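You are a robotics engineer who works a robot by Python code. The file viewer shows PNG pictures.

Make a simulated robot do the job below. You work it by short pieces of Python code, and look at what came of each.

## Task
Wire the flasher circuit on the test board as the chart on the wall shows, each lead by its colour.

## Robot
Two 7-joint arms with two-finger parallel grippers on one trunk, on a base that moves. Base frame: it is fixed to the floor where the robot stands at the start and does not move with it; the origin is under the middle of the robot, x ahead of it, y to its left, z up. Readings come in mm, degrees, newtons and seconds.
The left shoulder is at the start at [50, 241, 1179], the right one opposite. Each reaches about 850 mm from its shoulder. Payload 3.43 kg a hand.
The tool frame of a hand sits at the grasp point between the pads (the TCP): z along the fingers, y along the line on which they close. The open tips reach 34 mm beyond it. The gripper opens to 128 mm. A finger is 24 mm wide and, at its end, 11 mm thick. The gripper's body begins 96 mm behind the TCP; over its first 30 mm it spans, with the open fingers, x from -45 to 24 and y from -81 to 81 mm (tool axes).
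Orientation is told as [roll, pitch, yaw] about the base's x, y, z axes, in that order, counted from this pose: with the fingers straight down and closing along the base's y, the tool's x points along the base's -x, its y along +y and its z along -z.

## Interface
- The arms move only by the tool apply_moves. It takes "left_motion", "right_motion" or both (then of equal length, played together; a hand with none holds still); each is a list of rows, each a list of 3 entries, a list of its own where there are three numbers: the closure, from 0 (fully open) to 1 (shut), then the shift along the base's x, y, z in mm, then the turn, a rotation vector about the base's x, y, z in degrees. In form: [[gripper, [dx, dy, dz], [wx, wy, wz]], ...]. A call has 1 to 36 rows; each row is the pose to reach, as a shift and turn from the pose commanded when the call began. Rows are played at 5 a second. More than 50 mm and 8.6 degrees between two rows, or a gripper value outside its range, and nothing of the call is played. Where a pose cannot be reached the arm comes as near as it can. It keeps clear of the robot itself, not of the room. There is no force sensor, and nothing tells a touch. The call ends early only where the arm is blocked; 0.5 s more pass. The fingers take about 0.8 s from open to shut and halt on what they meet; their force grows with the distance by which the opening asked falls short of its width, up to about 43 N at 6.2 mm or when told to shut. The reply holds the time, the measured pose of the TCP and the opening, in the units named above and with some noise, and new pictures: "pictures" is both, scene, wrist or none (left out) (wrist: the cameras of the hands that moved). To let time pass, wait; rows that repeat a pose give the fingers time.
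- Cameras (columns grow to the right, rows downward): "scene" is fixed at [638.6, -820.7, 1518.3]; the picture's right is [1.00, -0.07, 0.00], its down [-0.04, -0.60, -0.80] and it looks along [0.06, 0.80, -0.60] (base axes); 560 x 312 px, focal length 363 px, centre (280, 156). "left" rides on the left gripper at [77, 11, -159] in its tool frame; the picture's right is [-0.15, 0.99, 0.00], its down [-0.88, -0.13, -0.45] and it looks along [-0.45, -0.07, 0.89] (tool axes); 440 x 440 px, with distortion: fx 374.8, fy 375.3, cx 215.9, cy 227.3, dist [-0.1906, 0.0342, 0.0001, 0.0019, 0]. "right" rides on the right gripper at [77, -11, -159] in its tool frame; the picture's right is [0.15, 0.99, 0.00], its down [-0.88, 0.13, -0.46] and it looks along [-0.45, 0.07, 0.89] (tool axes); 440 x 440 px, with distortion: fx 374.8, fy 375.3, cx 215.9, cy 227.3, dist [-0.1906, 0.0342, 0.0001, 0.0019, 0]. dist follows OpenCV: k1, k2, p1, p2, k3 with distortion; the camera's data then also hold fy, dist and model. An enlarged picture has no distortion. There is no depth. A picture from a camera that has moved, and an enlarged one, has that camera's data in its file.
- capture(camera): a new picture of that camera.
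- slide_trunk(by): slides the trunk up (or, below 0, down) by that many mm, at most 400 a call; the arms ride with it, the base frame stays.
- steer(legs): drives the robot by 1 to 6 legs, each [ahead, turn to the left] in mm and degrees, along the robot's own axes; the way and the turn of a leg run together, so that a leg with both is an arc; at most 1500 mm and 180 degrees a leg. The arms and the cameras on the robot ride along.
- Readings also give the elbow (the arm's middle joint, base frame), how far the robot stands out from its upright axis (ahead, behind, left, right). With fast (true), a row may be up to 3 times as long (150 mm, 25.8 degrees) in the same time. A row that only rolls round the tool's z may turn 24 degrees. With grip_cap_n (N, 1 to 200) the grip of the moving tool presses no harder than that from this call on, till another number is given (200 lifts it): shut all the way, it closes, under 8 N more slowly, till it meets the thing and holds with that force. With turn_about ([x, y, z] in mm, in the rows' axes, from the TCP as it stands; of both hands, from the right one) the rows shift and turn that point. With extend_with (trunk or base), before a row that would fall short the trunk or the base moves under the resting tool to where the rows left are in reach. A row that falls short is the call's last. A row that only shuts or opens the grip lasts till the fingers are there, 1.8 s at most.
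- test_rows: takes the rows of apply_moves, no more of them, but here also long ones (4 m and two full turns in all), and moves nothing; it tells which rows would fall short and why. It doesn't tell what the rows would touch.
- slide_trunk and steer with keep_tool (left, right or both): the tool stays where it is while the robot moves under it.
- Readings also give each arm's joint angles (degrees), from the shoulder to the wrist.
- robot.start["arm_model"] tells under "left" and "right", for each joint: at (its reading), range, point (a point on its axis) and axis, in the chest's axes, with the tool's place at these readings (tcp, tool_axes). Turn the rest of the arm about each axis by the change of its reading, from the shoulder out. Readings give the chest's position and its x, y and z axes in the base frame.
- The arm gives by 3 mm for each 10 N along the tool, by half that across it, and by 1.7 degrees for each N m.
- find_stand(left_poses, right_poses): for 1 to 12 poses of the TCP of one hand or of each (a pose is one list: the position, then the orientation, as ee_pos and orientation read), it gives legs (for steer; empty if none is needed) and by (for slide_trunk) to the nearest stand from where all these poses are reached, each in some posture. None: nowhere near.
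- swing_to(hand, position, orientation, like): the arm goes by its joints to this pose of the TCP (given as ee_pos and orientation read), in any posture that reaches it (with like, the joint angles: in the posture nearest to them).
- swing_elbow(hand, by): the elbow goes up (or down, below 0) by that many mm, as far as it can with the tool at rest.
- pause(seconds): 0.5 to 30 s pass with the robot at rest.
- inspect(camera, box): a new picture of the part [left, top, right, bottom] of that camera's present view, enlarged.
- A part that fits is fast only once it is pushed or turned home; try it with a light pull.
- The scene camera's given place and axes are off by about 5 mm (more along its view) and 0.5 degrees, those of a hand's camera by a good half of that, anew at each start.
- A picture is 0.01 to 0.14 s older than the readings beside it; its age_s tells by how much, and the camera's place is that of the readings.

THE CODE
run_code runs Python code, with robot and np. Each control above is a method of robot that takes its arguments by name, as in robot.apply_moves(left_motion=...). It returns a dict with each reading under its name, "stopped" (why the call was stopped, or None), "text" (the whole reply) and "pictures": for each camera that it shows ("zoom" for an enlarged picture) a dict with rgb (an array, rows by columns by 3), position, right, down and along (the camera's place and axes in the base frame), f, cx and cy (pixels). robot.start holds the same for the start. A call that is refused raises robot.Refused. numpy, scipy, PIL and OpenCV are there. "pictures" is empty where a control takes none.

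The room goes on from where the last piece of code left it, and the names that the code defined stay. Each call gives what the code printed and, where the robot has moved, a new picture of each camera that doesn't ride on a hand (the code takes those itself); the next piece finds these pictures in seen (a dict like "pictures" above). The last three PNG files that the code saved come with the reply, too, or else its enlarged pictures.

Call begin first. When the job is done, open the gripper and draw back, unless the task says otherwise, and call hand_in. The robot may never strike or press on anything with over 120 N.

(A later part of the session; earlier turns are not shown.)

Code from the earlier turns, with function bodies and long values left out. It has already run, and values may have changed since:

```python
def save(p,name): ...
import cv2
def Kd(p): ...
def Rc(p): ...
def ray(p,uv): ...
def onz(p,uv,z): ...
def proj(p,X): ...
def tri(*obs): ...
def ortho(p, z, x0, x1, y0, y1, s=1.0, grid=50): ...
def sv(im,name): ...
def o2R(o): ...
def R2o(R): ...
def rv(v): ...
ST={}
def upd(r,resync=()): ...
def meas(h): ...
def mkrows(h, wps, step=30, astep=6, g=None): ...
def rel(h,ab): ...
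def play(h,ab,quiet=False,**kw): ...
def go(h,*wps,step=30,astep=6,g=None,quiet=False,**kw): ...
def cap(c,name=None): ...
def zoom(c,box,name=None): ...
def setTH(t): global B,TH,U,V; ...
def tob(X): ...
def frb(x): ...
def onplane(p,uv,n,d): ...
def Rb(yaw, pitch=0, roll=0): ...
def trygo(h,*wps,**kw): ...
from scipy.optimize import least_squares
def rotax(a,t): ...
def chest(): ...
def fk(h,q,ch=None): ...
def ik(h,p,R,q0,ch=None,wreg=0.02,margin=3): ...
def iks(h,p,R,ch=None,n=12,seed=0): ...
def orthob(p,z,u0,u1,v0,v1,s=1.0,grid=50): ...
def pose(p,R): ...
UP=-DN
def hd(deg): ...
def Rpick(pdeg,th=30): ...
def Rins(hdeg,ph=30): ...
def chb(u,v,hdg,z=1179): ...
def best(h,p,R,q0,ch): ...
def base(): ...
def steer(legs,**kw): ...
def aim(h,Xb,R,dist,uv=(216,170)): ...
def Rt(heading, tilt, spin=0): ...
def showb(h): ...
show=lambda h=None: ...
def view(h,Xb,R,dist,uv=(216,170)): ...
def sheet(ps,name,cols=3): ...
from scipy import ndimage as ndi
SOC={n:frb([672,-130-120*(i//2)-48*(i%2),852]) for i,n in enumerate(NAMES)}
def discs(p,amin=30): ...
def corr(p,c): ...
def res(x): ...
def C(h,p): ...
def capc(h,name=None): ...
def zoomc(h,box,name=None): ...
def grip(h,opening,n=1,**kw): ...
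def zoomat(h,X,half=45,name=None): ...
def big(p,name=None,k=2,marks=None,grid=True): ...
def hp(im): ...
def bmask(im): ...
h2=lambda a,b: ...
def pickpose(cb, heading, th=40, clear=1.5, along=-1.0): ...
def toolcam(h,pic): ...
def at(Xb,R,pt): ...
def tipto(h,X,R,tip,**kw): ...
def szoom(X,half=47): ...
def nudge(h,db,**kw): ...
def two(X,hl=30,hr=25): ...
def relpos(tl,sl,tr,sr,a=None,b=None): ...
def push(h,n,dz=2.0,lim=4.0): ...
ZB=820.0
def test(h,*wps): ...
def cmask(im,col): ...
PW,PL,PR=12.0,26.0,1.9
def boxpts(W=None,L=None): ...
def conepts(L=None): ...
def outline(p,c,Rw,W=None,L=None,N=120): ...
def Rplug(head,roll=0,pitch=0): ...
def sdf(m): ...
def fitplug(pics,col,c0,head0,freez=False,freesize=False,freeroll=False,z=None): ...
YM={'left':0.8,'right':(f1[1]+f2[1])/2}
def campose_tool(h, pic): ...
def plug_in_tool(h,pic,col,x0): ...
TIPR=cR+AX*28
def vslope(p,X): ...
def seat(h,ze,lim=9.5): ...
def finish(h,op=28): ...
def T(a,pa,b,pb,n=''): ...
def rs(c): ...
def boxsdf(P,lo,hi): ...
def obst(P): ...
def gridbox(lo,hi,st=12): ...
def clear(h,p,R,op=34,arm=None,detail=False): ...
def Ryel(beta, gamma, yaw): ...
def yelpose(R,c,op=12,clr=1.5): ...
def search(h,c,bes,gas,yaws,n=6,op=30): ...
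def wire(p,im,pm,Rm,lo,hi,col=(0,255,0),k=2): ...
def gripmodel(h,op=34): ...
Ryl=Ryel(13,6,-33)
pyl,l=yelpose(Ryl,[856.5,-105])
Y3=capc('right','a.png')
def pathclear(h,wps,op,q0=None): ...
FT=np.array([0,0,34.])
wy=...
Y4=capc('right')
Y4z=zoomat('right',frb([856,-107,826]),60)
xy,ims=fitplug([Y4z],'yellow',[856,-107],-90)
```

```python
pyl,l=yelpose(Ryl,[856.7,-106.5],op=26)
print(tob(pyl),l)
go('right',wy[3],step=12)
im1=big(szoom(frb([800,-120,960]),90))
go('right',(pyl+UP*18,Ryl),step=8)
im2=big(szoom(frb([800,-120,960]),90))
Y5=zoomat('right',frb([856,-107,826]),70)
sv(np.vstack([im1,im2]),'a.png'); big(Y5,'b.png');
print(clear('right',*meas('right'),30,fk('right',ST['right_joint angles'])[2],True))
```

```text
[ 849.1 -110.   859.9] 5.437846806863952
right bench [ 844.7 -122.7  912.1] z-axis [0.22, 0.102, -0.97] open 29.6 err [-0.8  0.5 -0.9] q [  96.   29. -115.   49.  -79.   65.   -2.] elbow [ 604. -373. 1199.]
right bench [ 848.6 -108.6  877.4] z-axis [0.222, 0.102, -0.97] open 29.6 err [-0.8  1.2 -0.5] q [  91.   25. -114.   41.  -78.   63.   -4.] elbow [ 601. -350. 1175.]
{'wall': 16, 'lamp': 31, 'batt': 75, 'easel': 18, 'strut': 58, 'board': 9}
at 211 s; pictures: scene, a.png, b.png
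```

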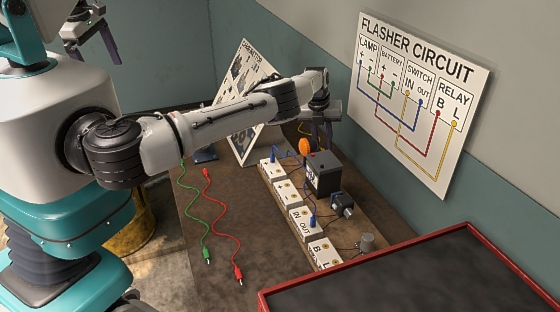

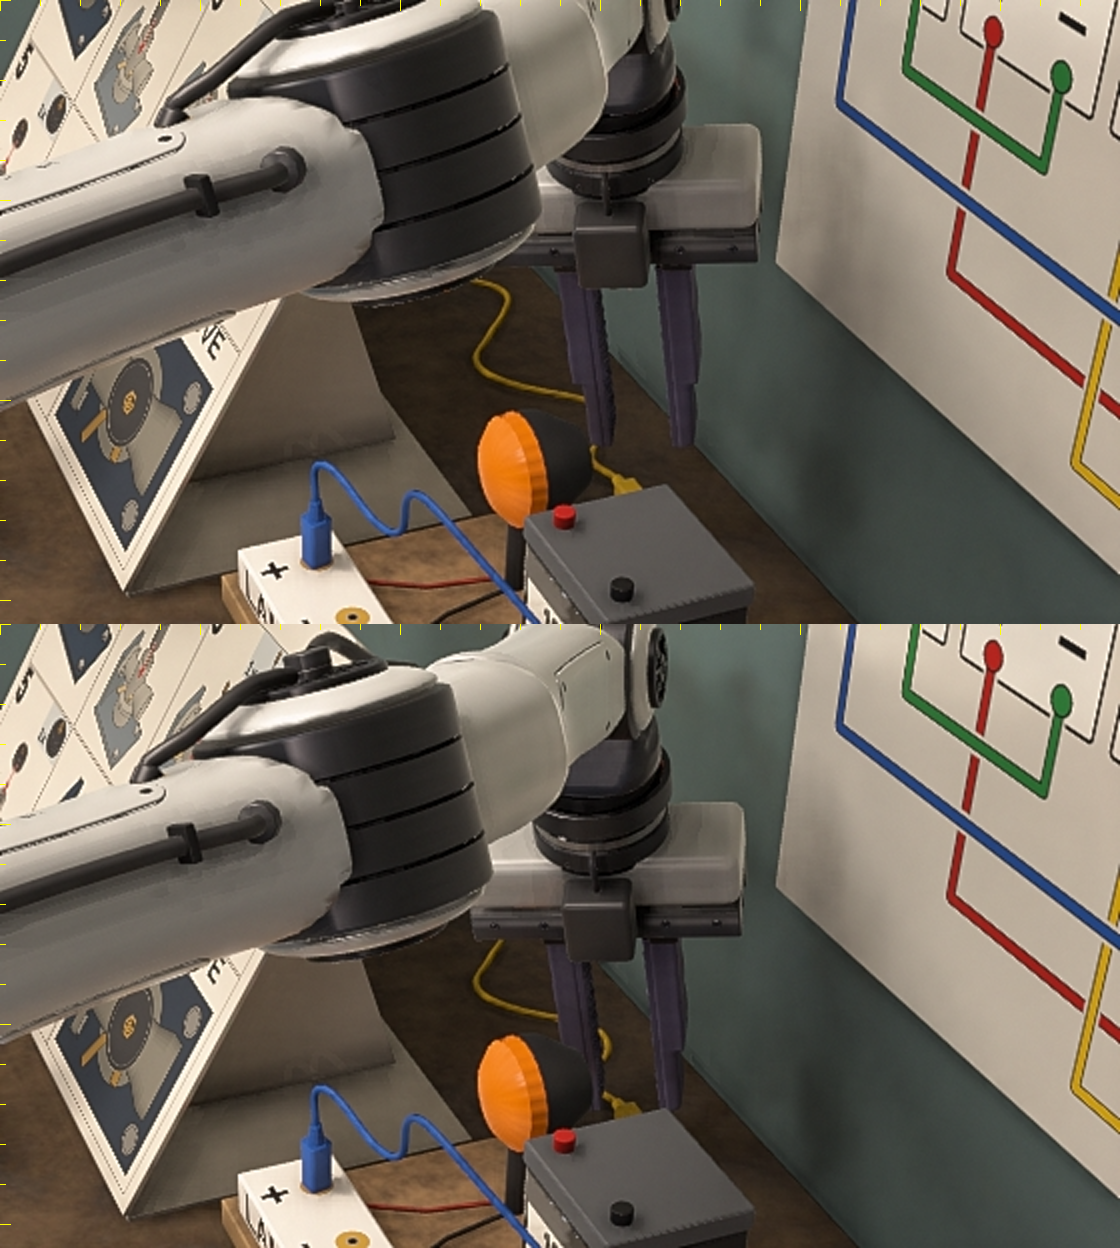

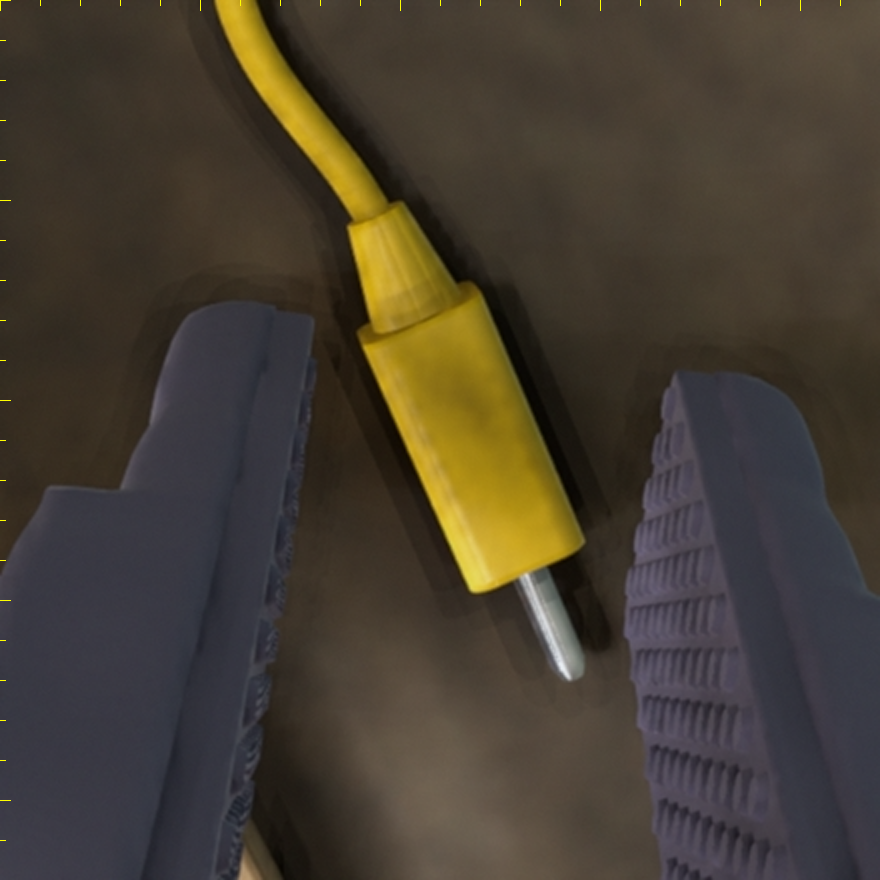

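```python
xy,ims=fitplug([Y5],'yellow',[856,-107],-90)
pt,Rw=campose_tool('right',Y5); cT=Rw.T@(frb([xy[0],xy[1],826])-pt); print('plug in tool',cT,'after 18 down',cT+Rw.T@UP*18)
c18=cT+Rw.T@UP*18
sh=Ryl[:,1]*(c18[1]-YM['right'])+Ryl[:,0]*c18[0]; sh[2]=0; print(tob(sh))
grip('right',33,quiet=True)
go('right',(pyl+sh+UP*10,Ryl),(pyl+sh+UP*0.5,Ryl),step=4)
Y6=zoomat('right',frb([856,-107,826]),70)
grip('right',0,grip_cap_n=20)
Y7=zoomat('right',frb([856,-107,826]),70)
sheet([big(Y6),big(Y7)],'a.png',2)
```

```text
plug u,v,head,z,W,L,roll [856.83, -107.14, -91.76, 826.0, 11.7, 26.6, 0.0] med res 0.45
plug in tool [-4.4  0.8 51.7] after 18 down [-0.7  3.2 34.3]
[ 1.8 -2.   0. ]
right bench [ 849.4 -111.5  861.3] z-axis [0.223, 0.101, -0.97] open 32.3 err [-1.5 -0.   0.9] q [  89.   24. -114.   39.  -78.   62.   -4.] elbow [ 596. -345. 1164.]
right bench [ 849.8 -110.5  860.6] z-axis [0.223, 0.101, -0.97] open 10.7 err [-1.4  1.1  0.2] q [  89.   24. -114.   39.  -78.   62.   -4.] elbow [ 598. -343. 1166.]
at 215 s; pictures: scene, a.png
```

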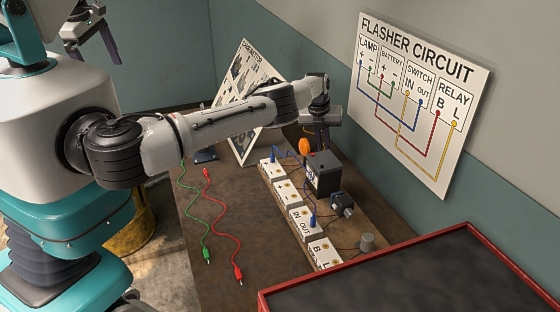

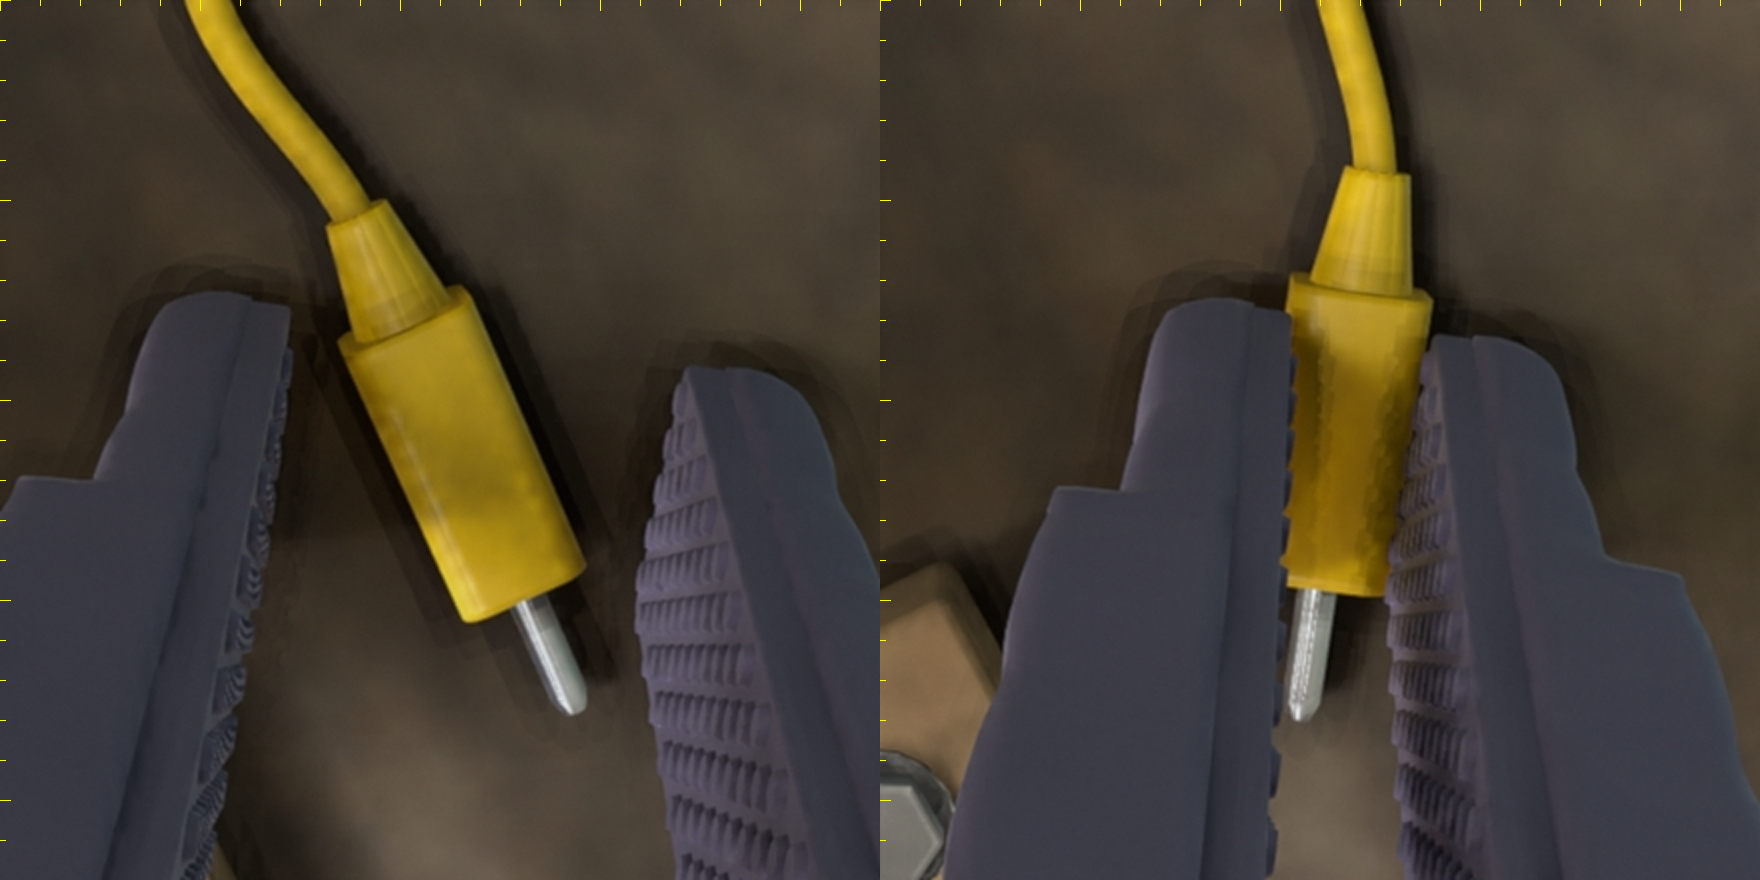

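```python
grip('right',0,grip_cap_n=200)
wl=[(pyl+sh+UP*25,Ryl),wy[3],wy[2],at([850,-185,1040],Rt(50,25,180),FT),at([850,-200,1150],Rt(50,45,180),FT)]
pathclear('right',wl,12)
if trygo('right',*wl,step=12):
    Y8=capc('right'); big(Y8,'a.png'); big(szoom(frb([800,-50,980]),130),'b.png')
```

```text
right bench [ 850.3 -110.2  861.3] z-axis [0.222, 0.101, -0.97] open 10.1 err [-1.   1.5  0.9] q [  89.   24. -114.   39.  -78.   62.   -5.] elbow [ 599. -345. 1163.]
{'wall': (14, [851.0, -112.0, 873.0]), 'lamp': (27, [851.0, -112.0, 873.0]), 'batt': (71, [851.0, -112.0, 873.0]), 'easel': (21, [851.0, -112.0, 873.0]), 'strut': (62, [851.0, -112.0, 873.0]), 'board': (17, [851.0, -112.0, 873.0])} q [ 125.   67. -106.   89.  -85.   62.   11.] e 0.0
right bench [ 833.7 -216.2 1173.9] z-axis [0.452, 0.542, -0.708] open 10.1 err [-1.4  1.9 -0.1] q [ 127.   66. -110.   89.  -83.   60.   10.] elbow [ 560. -583. 1257.]
at 222 s; pictures: scene, a.png, b.png
```

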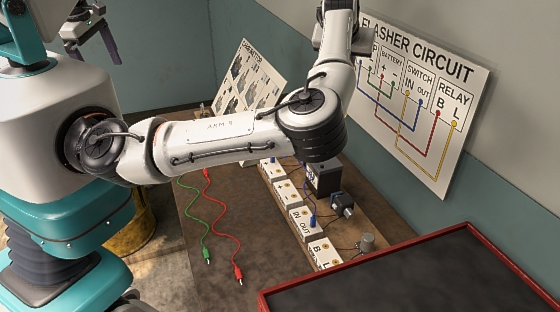

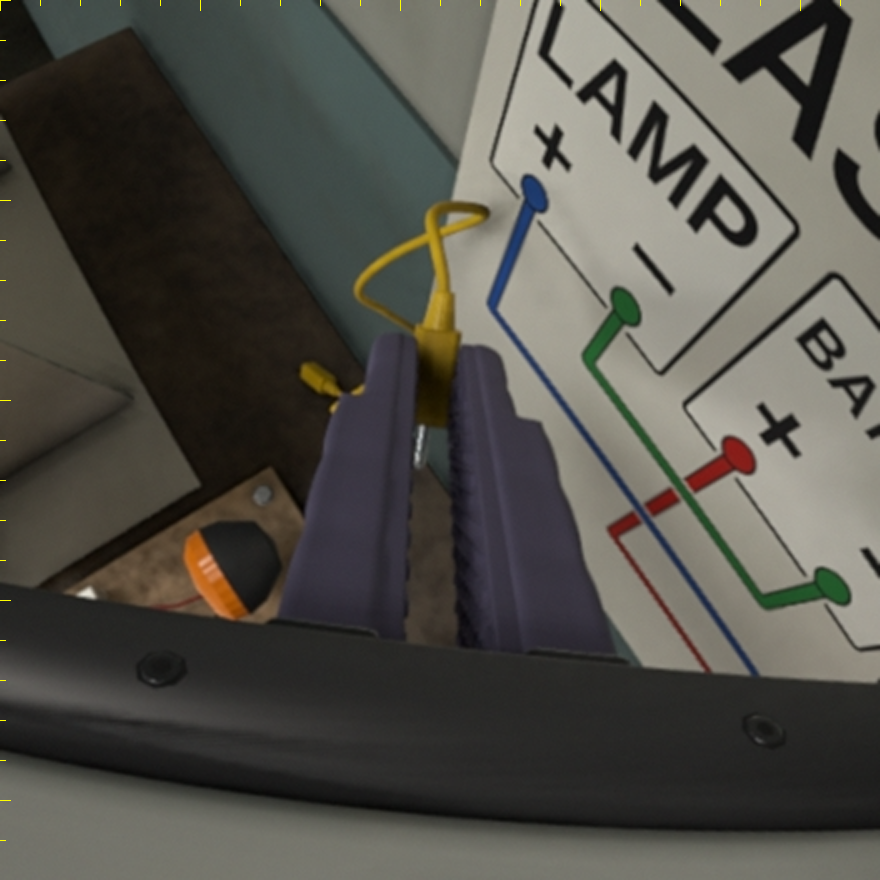

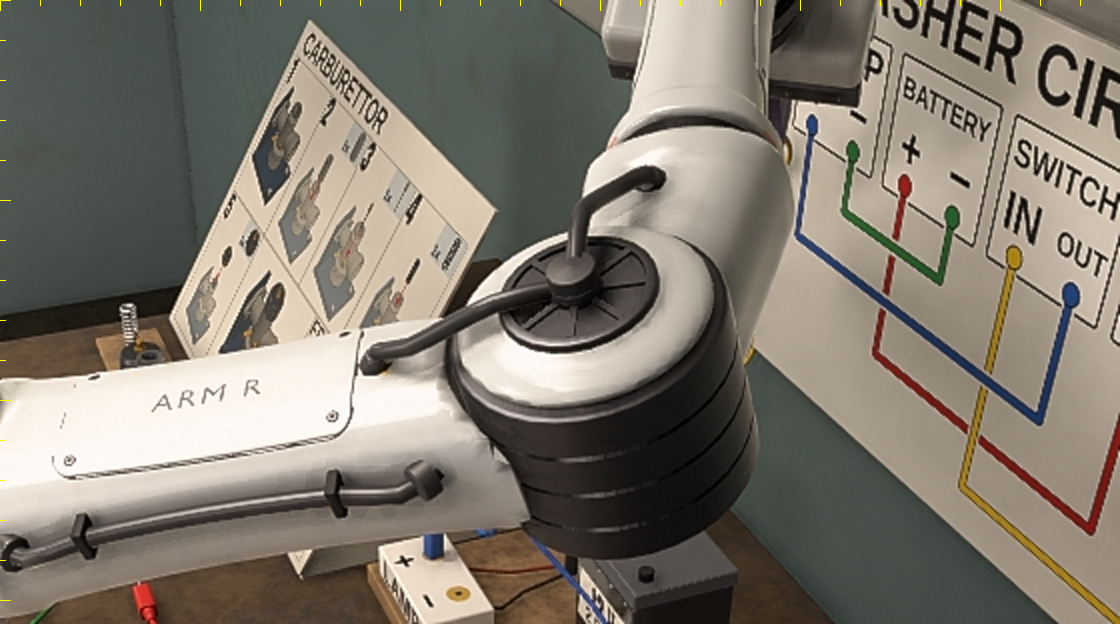

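```python
wl=[at([835,-235,1230],Rt(48,52,180),FT),at([820,-255,1320],Rt(48,58,180),FT),at([805,-265,1420],Rt(48,62,180),FT)]
pathclear('right',wl,12)
if trygo('right',*wl,step=10):
    robot.pause(seconds=2)
    Y8=capc('right'); big(Y8,'a.png'); big(szoom(frb([800,-200,1080]),150),'b.png')
```

```text
{'wall': (48, [831.0, -226.0, 1189.0])} q [149.  63. -97.  77. -80.  78.   8.] e 0.0
right bench [ 784.5 -286.7 1435.2] z-axis [0.595, 0.654, -0.468] open 10.1 err [-0.6  0.5 -0.8] q [149.  63. -97.  77. -81.  78.   8.] elbow [ 534. -594. 1314.]
at 231 s; pictures: scene, a.png, b.png
```

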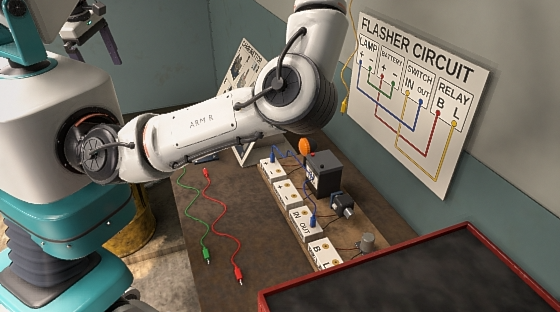

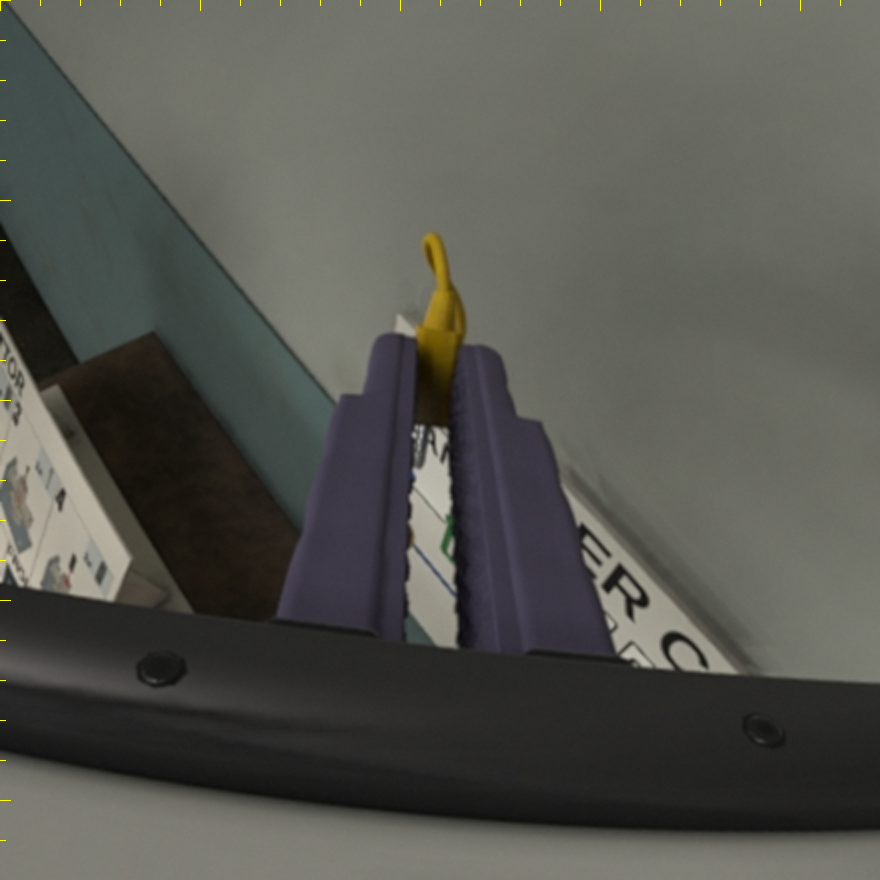

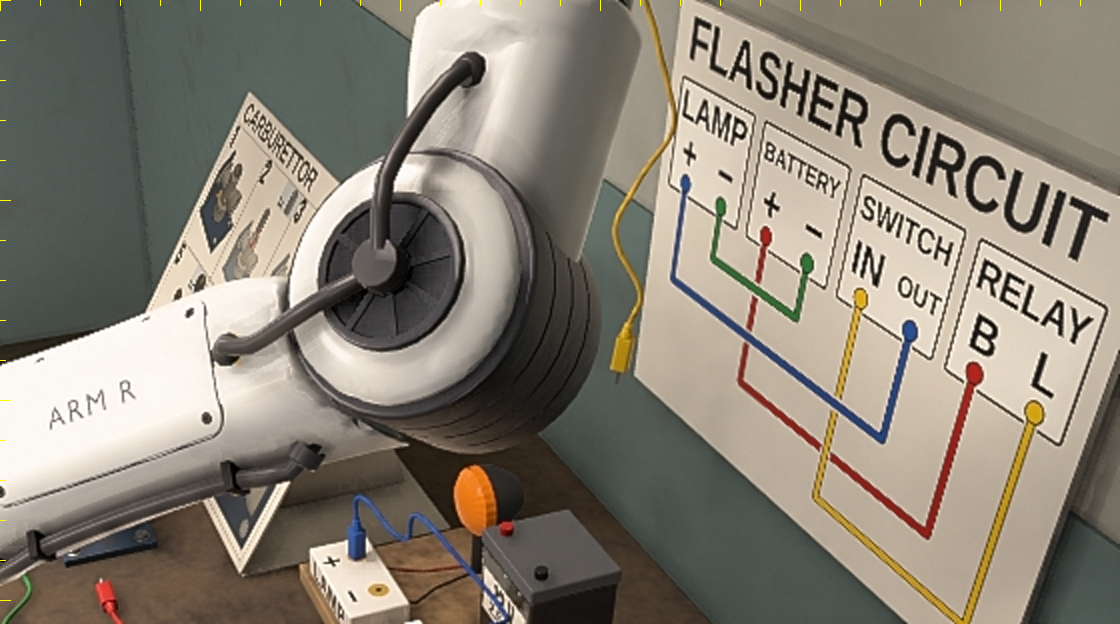

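```python
print('low tip',tob(onplane(szoom(frb([800,-200,1080]),150),h2(618,383),V,-245)))
trygo('right',at([690,-290,1400],Rt(48,62,180),FT),step=10)
r=steer([[0,-38]],keep_tool='right'); show()
print(r['stopped'])
```

```text
low tip [ 826.6 -245.  1041.9]
right bench [ 668.8 -312.2 1415.3] z-axis [0.595, 0.654, -0.468] open 10.1 err [-1.2 -0.2 -0.7] q [153.  73. -88. 102. -81.  89.  24.] elbow [ 517. -638. 1276.]
stopped None base [ 113.4 -279.6   -0.2] stands [592.0, 280.0, 569.0, 448.0]
left bench [ 490.   -21.1 1109.4] z-axis [0.172, 0.005, -0.985] open 128.1 err [0. 0. 0.] q [127.  62. -98. 123. -71.  97. -10.] elbow [ 295.  229. 1272.]
right bench [ 669.2 -312.4 1415.6] z-axis [0.595, 0.651, -0.471] open 10.1 err [0. 0. 0.] q [129.  30. -82.  75. -69.  62.   8.] elbow [ 377. -661. 1356.]
None
at 241 s; pictures: scene, 424_zoom.png
```

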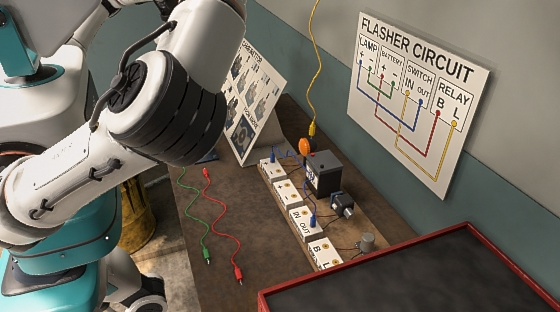

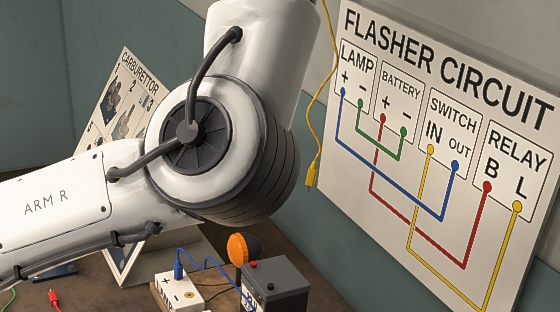

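```python
r=steer([[-64,0]])
trygo('left',(frb([380,40,1110]),Rt(0,10,-110)))
wl=[at([560,-280,1390],Rt(65,58,180),FT),at([550,-220,1280],Rt(85,48,180),FT)]
pathclear('right',wl,12)
trygo('right',*wl,step=10,astep=3)
robot.pause(seconds=2)
Y9=capc('left'); big(Y9,'a.png'); SZ=szoom(frb([550,-200,980]),130); big(SZ,'b.png');
```

```text
stopped None base [  50.5 -282.4    0.1] stands [591.0, 280.0, 569.0, 448.0]
left bench [ 381.5   40.7 1109.7] z-axis [0.172, 0.005, -0.985] open 128.1 err [ 1.2  1.1 -0.3] q [129.  78. -95. 129. -70. 104. -17.] elbow [ 170.  259. 1232.]
{} q [115.  22. -75.  69. -52.  77. -27.] e 0.0
right bench [ 547.9 -244.6 1302.9] z-axis [0.064, 0.739, -0.67] open 10.1 err [-0.   0.6  0.1] q [114.  22. -74.  69. -53.  78. -26.] elbow [ 365. -617. 1304.]
at 253 s; pictures: scene, a.png, b.png
```

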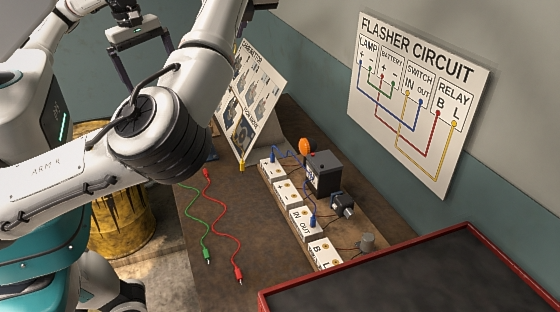

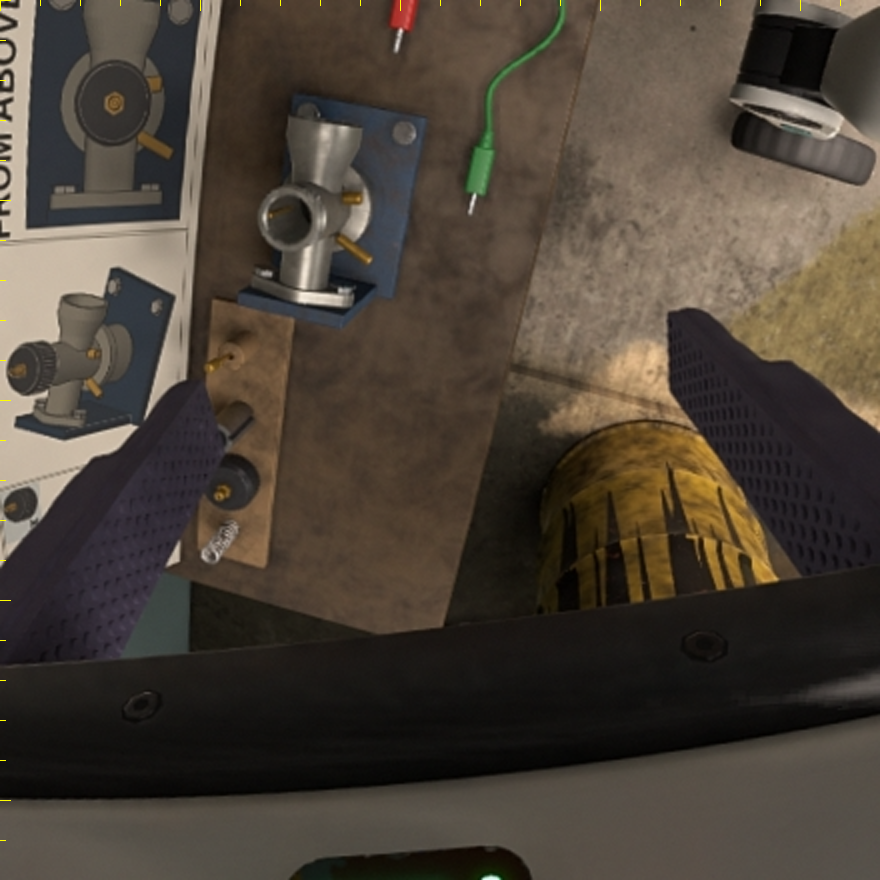

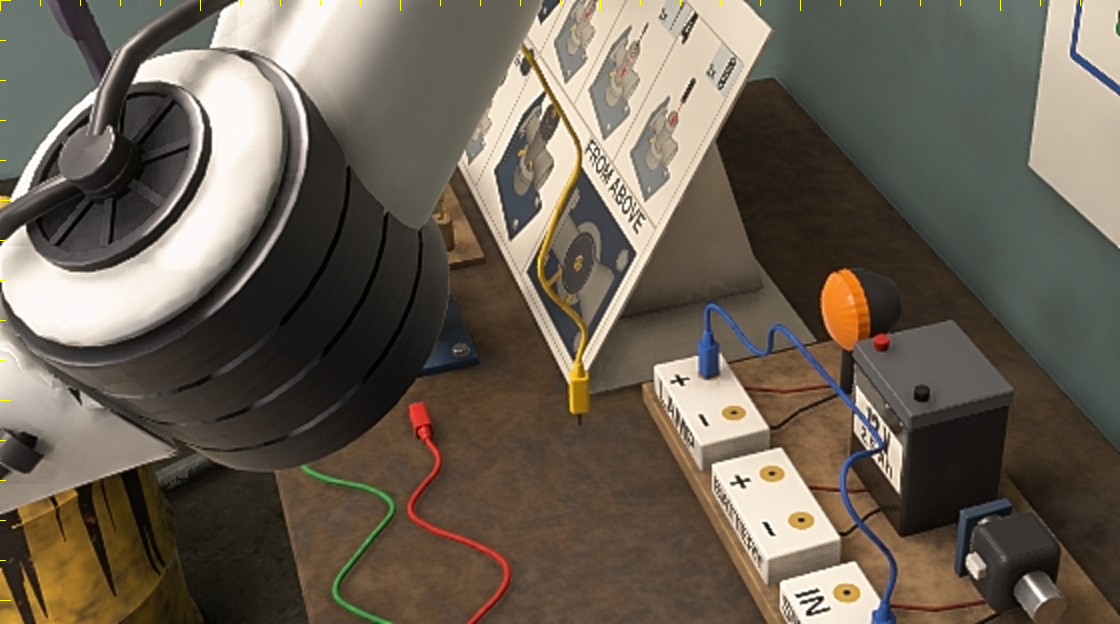

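```python
print(tob(onplane(SZ,h2(579,425),V,-195)))
wl=[at([552,-185,1235],Rt(88,46,180),FT),at([552,-205,1205],Rt(90,44,180),FT),at([552,-260,1160],Rt(90,38,180),FT),at([552,-330,1085],Rt(90,28,180),FT)]
pathclear('right',wl,12)
trygo('right',*wl,step=8,astep=3)
SZ=szoom(frb([550,-250,900]),110); big(SZ,'b.png');
```

```text
[ 555.5 -195.   887.6]
{} q [104.  34. -84.  85. -63.  82. -36.] e 0.0
right bench [ 551.6 -345.5 1114.7] z-axis [0.002, 0.473, -0.881] open 10.1 err [-0.5  0.4 -0.3] q [105.  34. -86.  85. -61.  81. -37.] elbow [ 363. -676. 1250.]
at 261 s; pictures: scene, b.png
```

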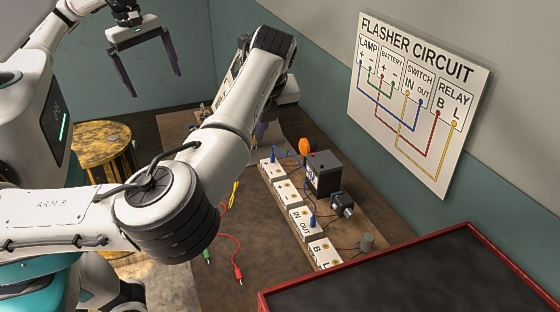

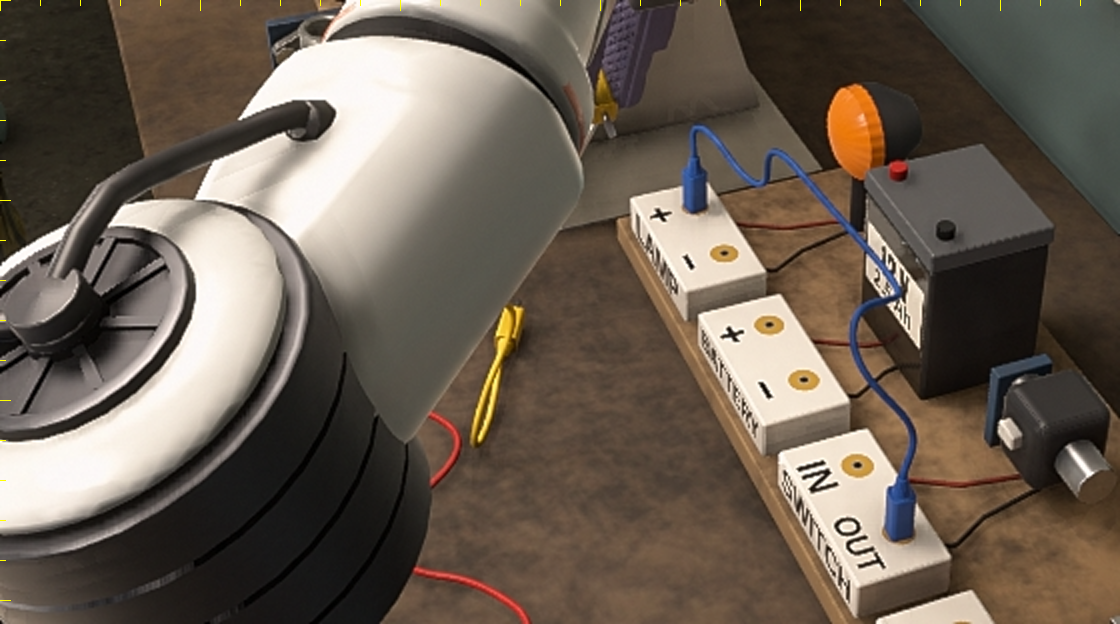

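```python
Rl=Rt(90,12,180)
wl=[at([560,-420,1000],Rt(90,18,180),FT),at([562,-485,910],Rl,FT),at([556,-495,850],Rl,FT)]
pathclear('right',wl,12)
trygo('right',*wl,step=8,astep=3)
SZ=szoom(frb([550,-330,850]),110); big(SZ,'b.png'); big(capc('right'),'a.png');
```

```text
{'blocks': (56, [556.0, -502.0, 883.0]), 'board': (54, [556.0, -502.0, 883.0]), 'cab': (51, [556.0, -502.0, 883.0])} q [  90.   47. -101.   90.  -81.   71.  -50.] e 0.0
right bench [ 555.1 -501.3  883.6] z-axis [0.002, 0.206, -0.979] open 10.1 err [-1.1  0.5  0.3] q [  90.   47. -101.   90.  -81.   71.  -50.] elbow [ 327. -736. 1173.]
at 269 s; pictures: scene, b.png, a.png
```

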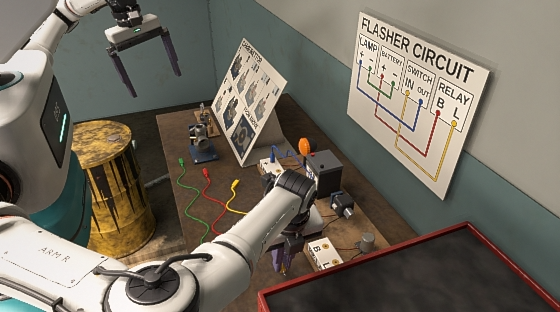

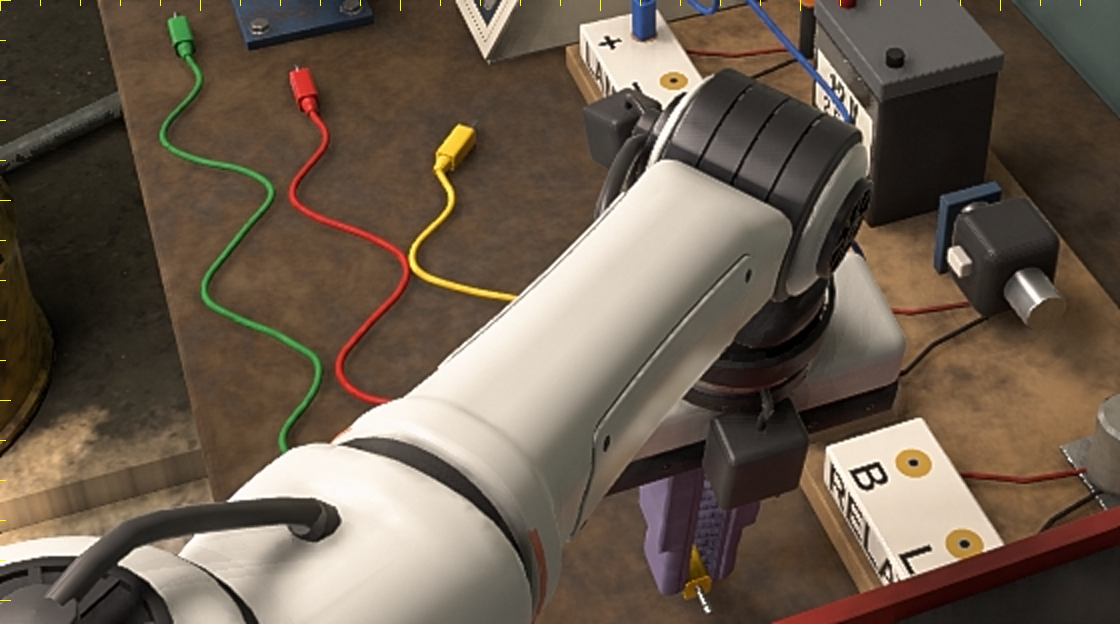

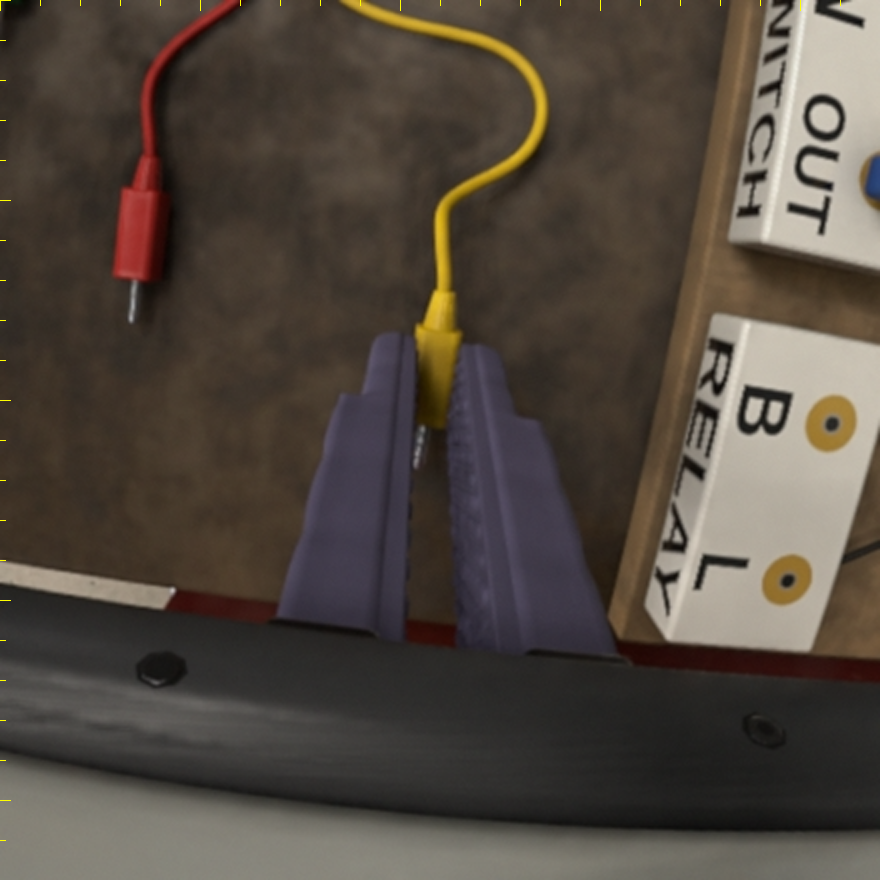

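```python
go('right',at([556,-490,827.5],Rl,FT),step=5)
grip('right',40)
go('right',at([556,-495,900],Rl,FT),step=12)
H1=zoomat('right',frb([556,-490,826]),45)
xy,ims=fitplug([H1],'yellow',[556,-490],-90)
sheet([ims[0],big(capc('right'))],'a.png',2)
for hdg in (-10,-15,-20,-25):
    R=Rins(hdg,40); p=SOC['RL']-UP*14-R@TIPR; mg,q,e=best('right',p,R,[98,18,-122,100,-140,80,100],None); print(hdg,round(mg),q.round(),clear('right',p,R,28,fk('right',q)[2],True))
```

```text
right bench [ 556.5 -496.4  862.2] z-axis [0.002, 0.206, -0.979] open 10.1 err [0.3 0.8 1.4] q [  88.   46. -102.   89.  -82.   68.  -50.] elbow [ 329. -732. 1161.]
right bench [ 556.1 -495.6  860.5] z-axis [0.002, 0.206, -0.979] open 40.4 err [-0.3  1.4 -0.3] q [  88.   46. -102.   89.  -82.   68.  -50.] elbow [ 330. -731. 1160.]
right bench [ 556.1 -501.1  934.1] z-axis [0.003, 0.206, -0.979] open 40.4 err [-0.2  1.   0.8] q [ 94.  48. -98.  91. -78.  77. -49.] elbow [ 320. -739. 1192.]
plug u,v,head,z,W,L,roll [555.86, -494.41, -94.44, 826.0, 11.7, 26.6, 0.0] med res 0.74
-10 10 [  91.   48. -115.  111. -154.   64.   99.] {'board': 33, 'blocks': 5, 'cab': 32}
-15 12 [  92.   44. -117.  109. -152.   68.  104.] {'board': 33, 'blocks': 5, 'cab': 41}
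-20 15 [  93.   40. -118.  108. -149.   73.  109.] {'board': 33, 'blocks': 5, 'cab': 50}
-25 18 [  94.   37. -119.  105. -146.   76.  113.] {'board': 33, 'blocks': 5, 'cab': 58}
at 274 s; pictures: scene, a.png
```

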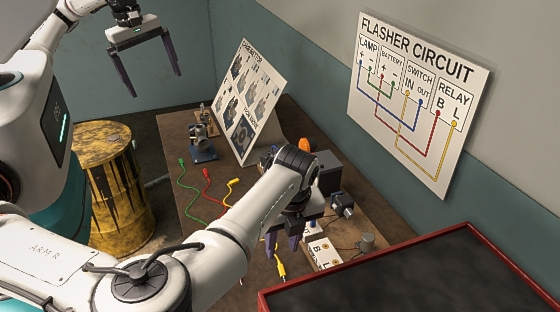

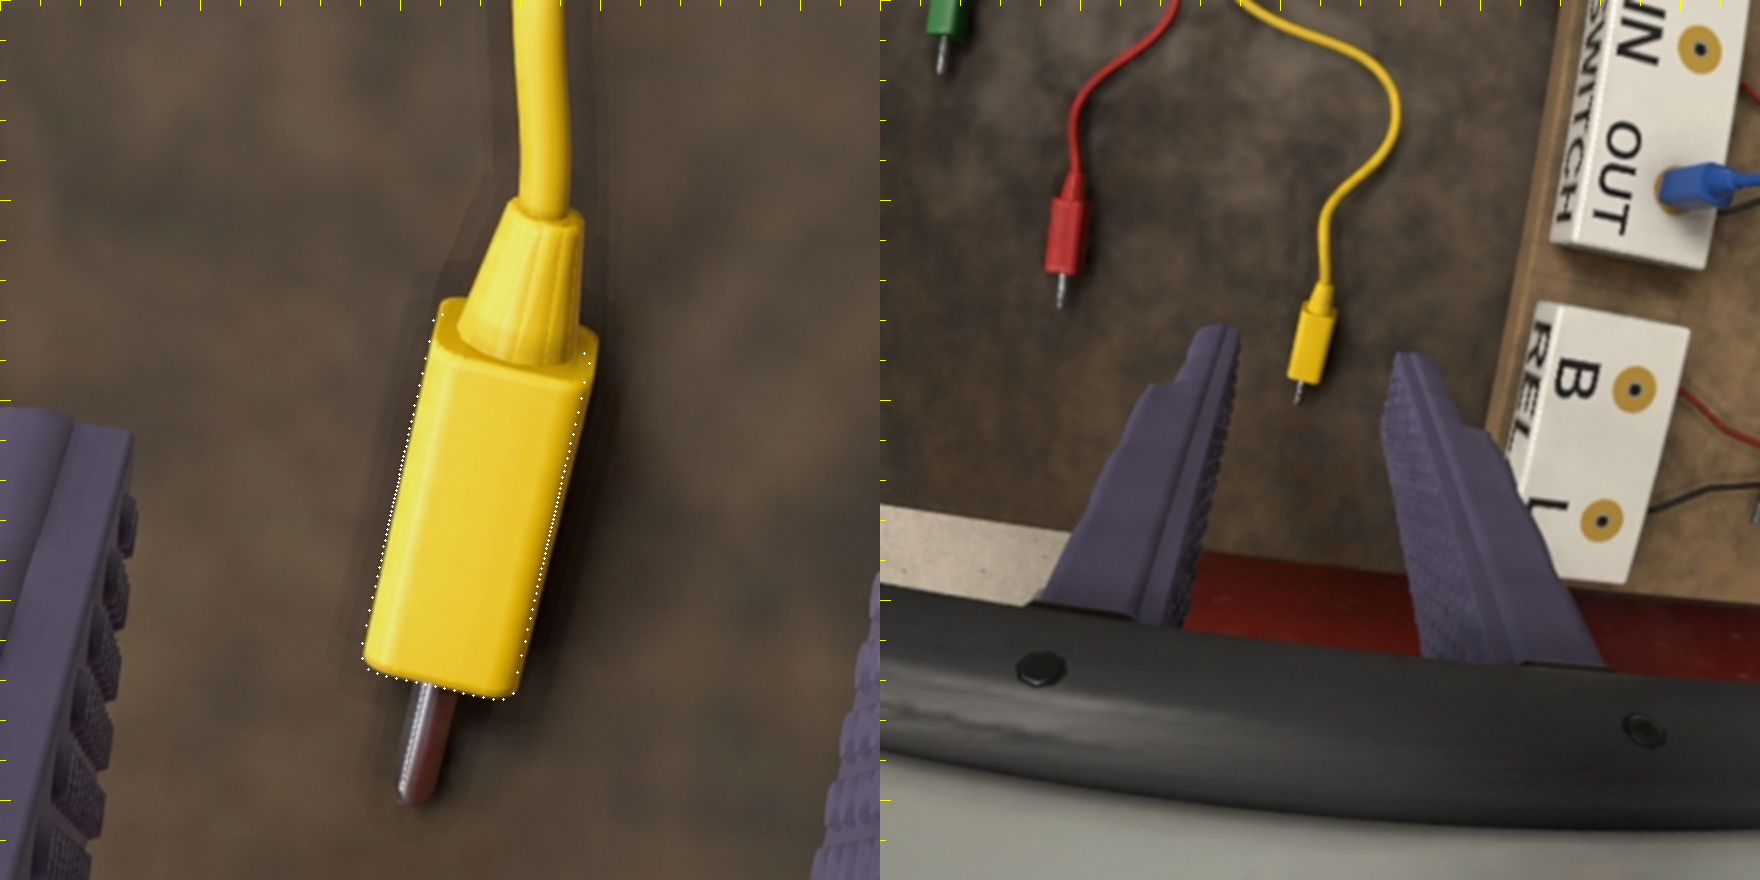

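```python
def prepick(h,col,x,op=32,via=None):
    pp,Rp=pickpose(x[:2],x[2],along=-10,clear=1.5)
    grip(h,op,quiet=True)
    w=(via or [])+[(pp+UP*90,Rpick(x[2],32)),(pp+UP*22,Rp)]
    pathclear(h,w+[(pp,Rp)],op)
    if not trygo(h,*w,step=20): return None
    F=zoomat(h,frb([x[0],x[1],830]),55); c,ax,im1=plug_in_tool(h,F,col,x)
    n_=Rp.T@UP; corner=np.array([12,0,34.])
    dal=-10-(corner-c)@ax; dy=c[1]-YM[h]
    if abs(dal)>5 or abs(dy)>5: print('large correction',dal,dy); sv(im1,'a.png'); return None
    pp2=pp+Rp[:,1]*dy+hd(x[2])*dal
    go(h,(pp2+UP*6,Rp),(pp2+UP*0.5,Rp),step=5)
    F=zoomat(h,frb([x[0],x[1],826]),50); c,ax,im2=plug_in_tool(h,F,col,x)
    sheet([im1,im2],'a.png',2); return c,Rp
out=prepick('right','yellow',xy,via=[(frb([556,-480,960]),Rt(0,5,90)),(frb([556,-470,960]),Rt(-90,10,0))])
```

```text
{'blocks': (39, [558.0, -472.0, 855.0]), 'board': (36, [558.0, -472.0, 855.0])} q [  90.    7. -119.   68.  -96.  100.  -25.] e 0.0
right bench [ 556.7 -472.   876.3] z-axis [-0.051, -0.645, -0.763] open 32.3 err [-0.8 -0.4 -1. ] q [  92.    8. -118.   70.  -94.  101.  -25.] elbow [ 410. -542. 1180.]
plug u,v,head,z,W,L,roll [556.45, -492.43, -95.73, 826.0, 11.7, 26.6, 0.0] med res 0.85
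in tool: cen [16.5  2.8 50.8] axis [-0.763, -0.02, 0.646] corner along -7.3 corner height 21.7
right bench [ 559.  -469.9  855.7] z-axis [-0.051, -0.643, -0.764] open 32.3 err [-0.8 -0.8 -0.1] q [  90.    6. -119.   66.  -95.  100.  -25.] elbow [ 411. -536. 1165.]
plug u,v,head,z,W,L,roll [557.31, -488.79, -94.79, 826.0, 11.7, 26.6, 0.0] med res 2.55
in tool: cen [ 2.3 -0.3 35. ] axis [-0.764, -0.006, 0.645] corner along -8.0 corner height 0.5
at 279 s; pictures: scene, a.png
```

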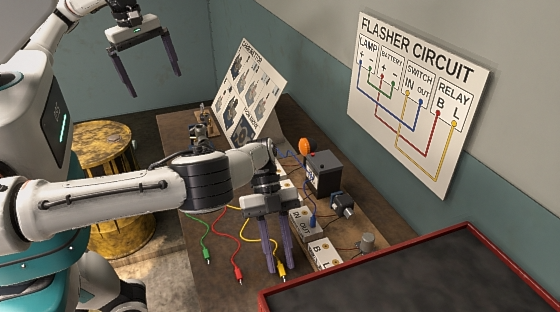

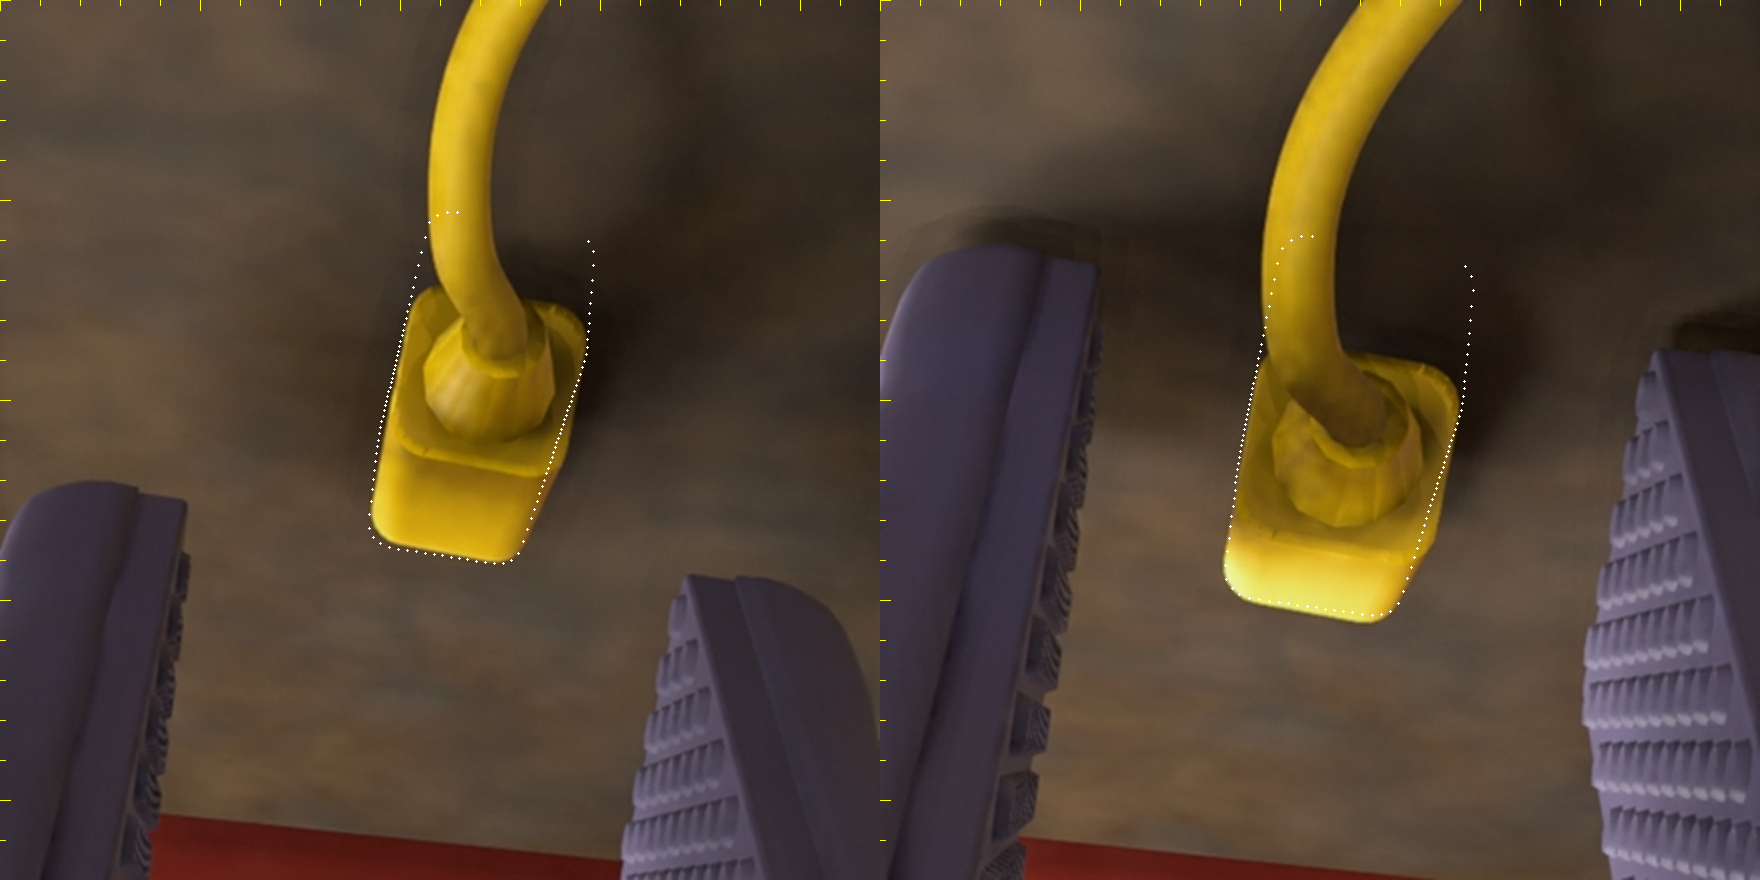

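```python
def fitplug2(pics,col,c0,head0,pitch0=0,freeroll=False):
    D=[sdf(cmask(p['rgb'],col)) for p in pics]
    x=np.array([c0[0],c0[1],head0,pitch0,0.]); free=[0,1,2,3]+([4] if freeroll else [])
    def mdl(x):
        t=np.radians(x[3]); ro=np.radians(x[4]); hh=(6-PR)*(abs(np.cos(ro))+abs(np.sin(ro)))+PR
        return frb([x[0],x[1],ZB+hh*np.cos(t)+13.0*abs(np.sin(t))]),Rplug(x[2],x[4],x[3])
    for it,fs in enumerate((30,8,3,1.5,1.0)):
        keeps=[outline(p,*mdl(x))[1] for p in pics]; fr=free if it>=1 else [0,1,2]
        def f(y):
            xx=x.copy(); xx[fr]=y; r=[]
            for p,d,k in zip(pics,D,keeps):
                o,_=outline(p,*mdl(xx)); r.append(ndi.map_coordinates(d,[o[k,1],o[k,0]],order=1,mode='nearest'))
            return np.concatenate(r)
        s=least_squares(f,x[fr],loss='cauchy',f_scale=fs); x[fr]=s.x
    print('plug u,v,head,pitch,roll',np.round(x,2).tolist(),'med res',round(float(np.median(np.abs(s.fun))),2),'cost',round(s.cost,1))
    ims=[]
    for p in pics:
        im=big(p); o,k=outline(p,*mdl(x))
        for q in o[k]: cv2.circle(im,(int(q[0]*2+.5),int(q[1]*2+.5)),1,(255,255,255),-1)
        ims.append(im)
    return x,mdl(x),ims
Fa=zoomat('right',frb([556,-492,826]),50)
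x1,m1,i1=fitplug2([H1],'yellow',xy,xy[2],15)
x2,m2,i2=fitplug2([Fa],'yellow',xy,xy[2],15)
x3,m3,i3=fitplug2([H1,Fa],'yellow',xy,xy[2],15)
sheet([i1[0],i2[0]],'a.png',2)
```

```text
plug u,v,head,pitch,roll [555.65, -494.04, -92.8, 33.54, 0.0] med res 0.51 cost 22.7
plug u,v,head,pitch,roll [557.14, -486.33, -93.37, 21.95, 0.0] med res 0.72 cost 66.2
plug u,v,head,pitch,roll [556.73, -486.31, -95.22, 21.87, 0.0] med res 2.65 cost 248.2
at 279 s; pictures: a.png
```

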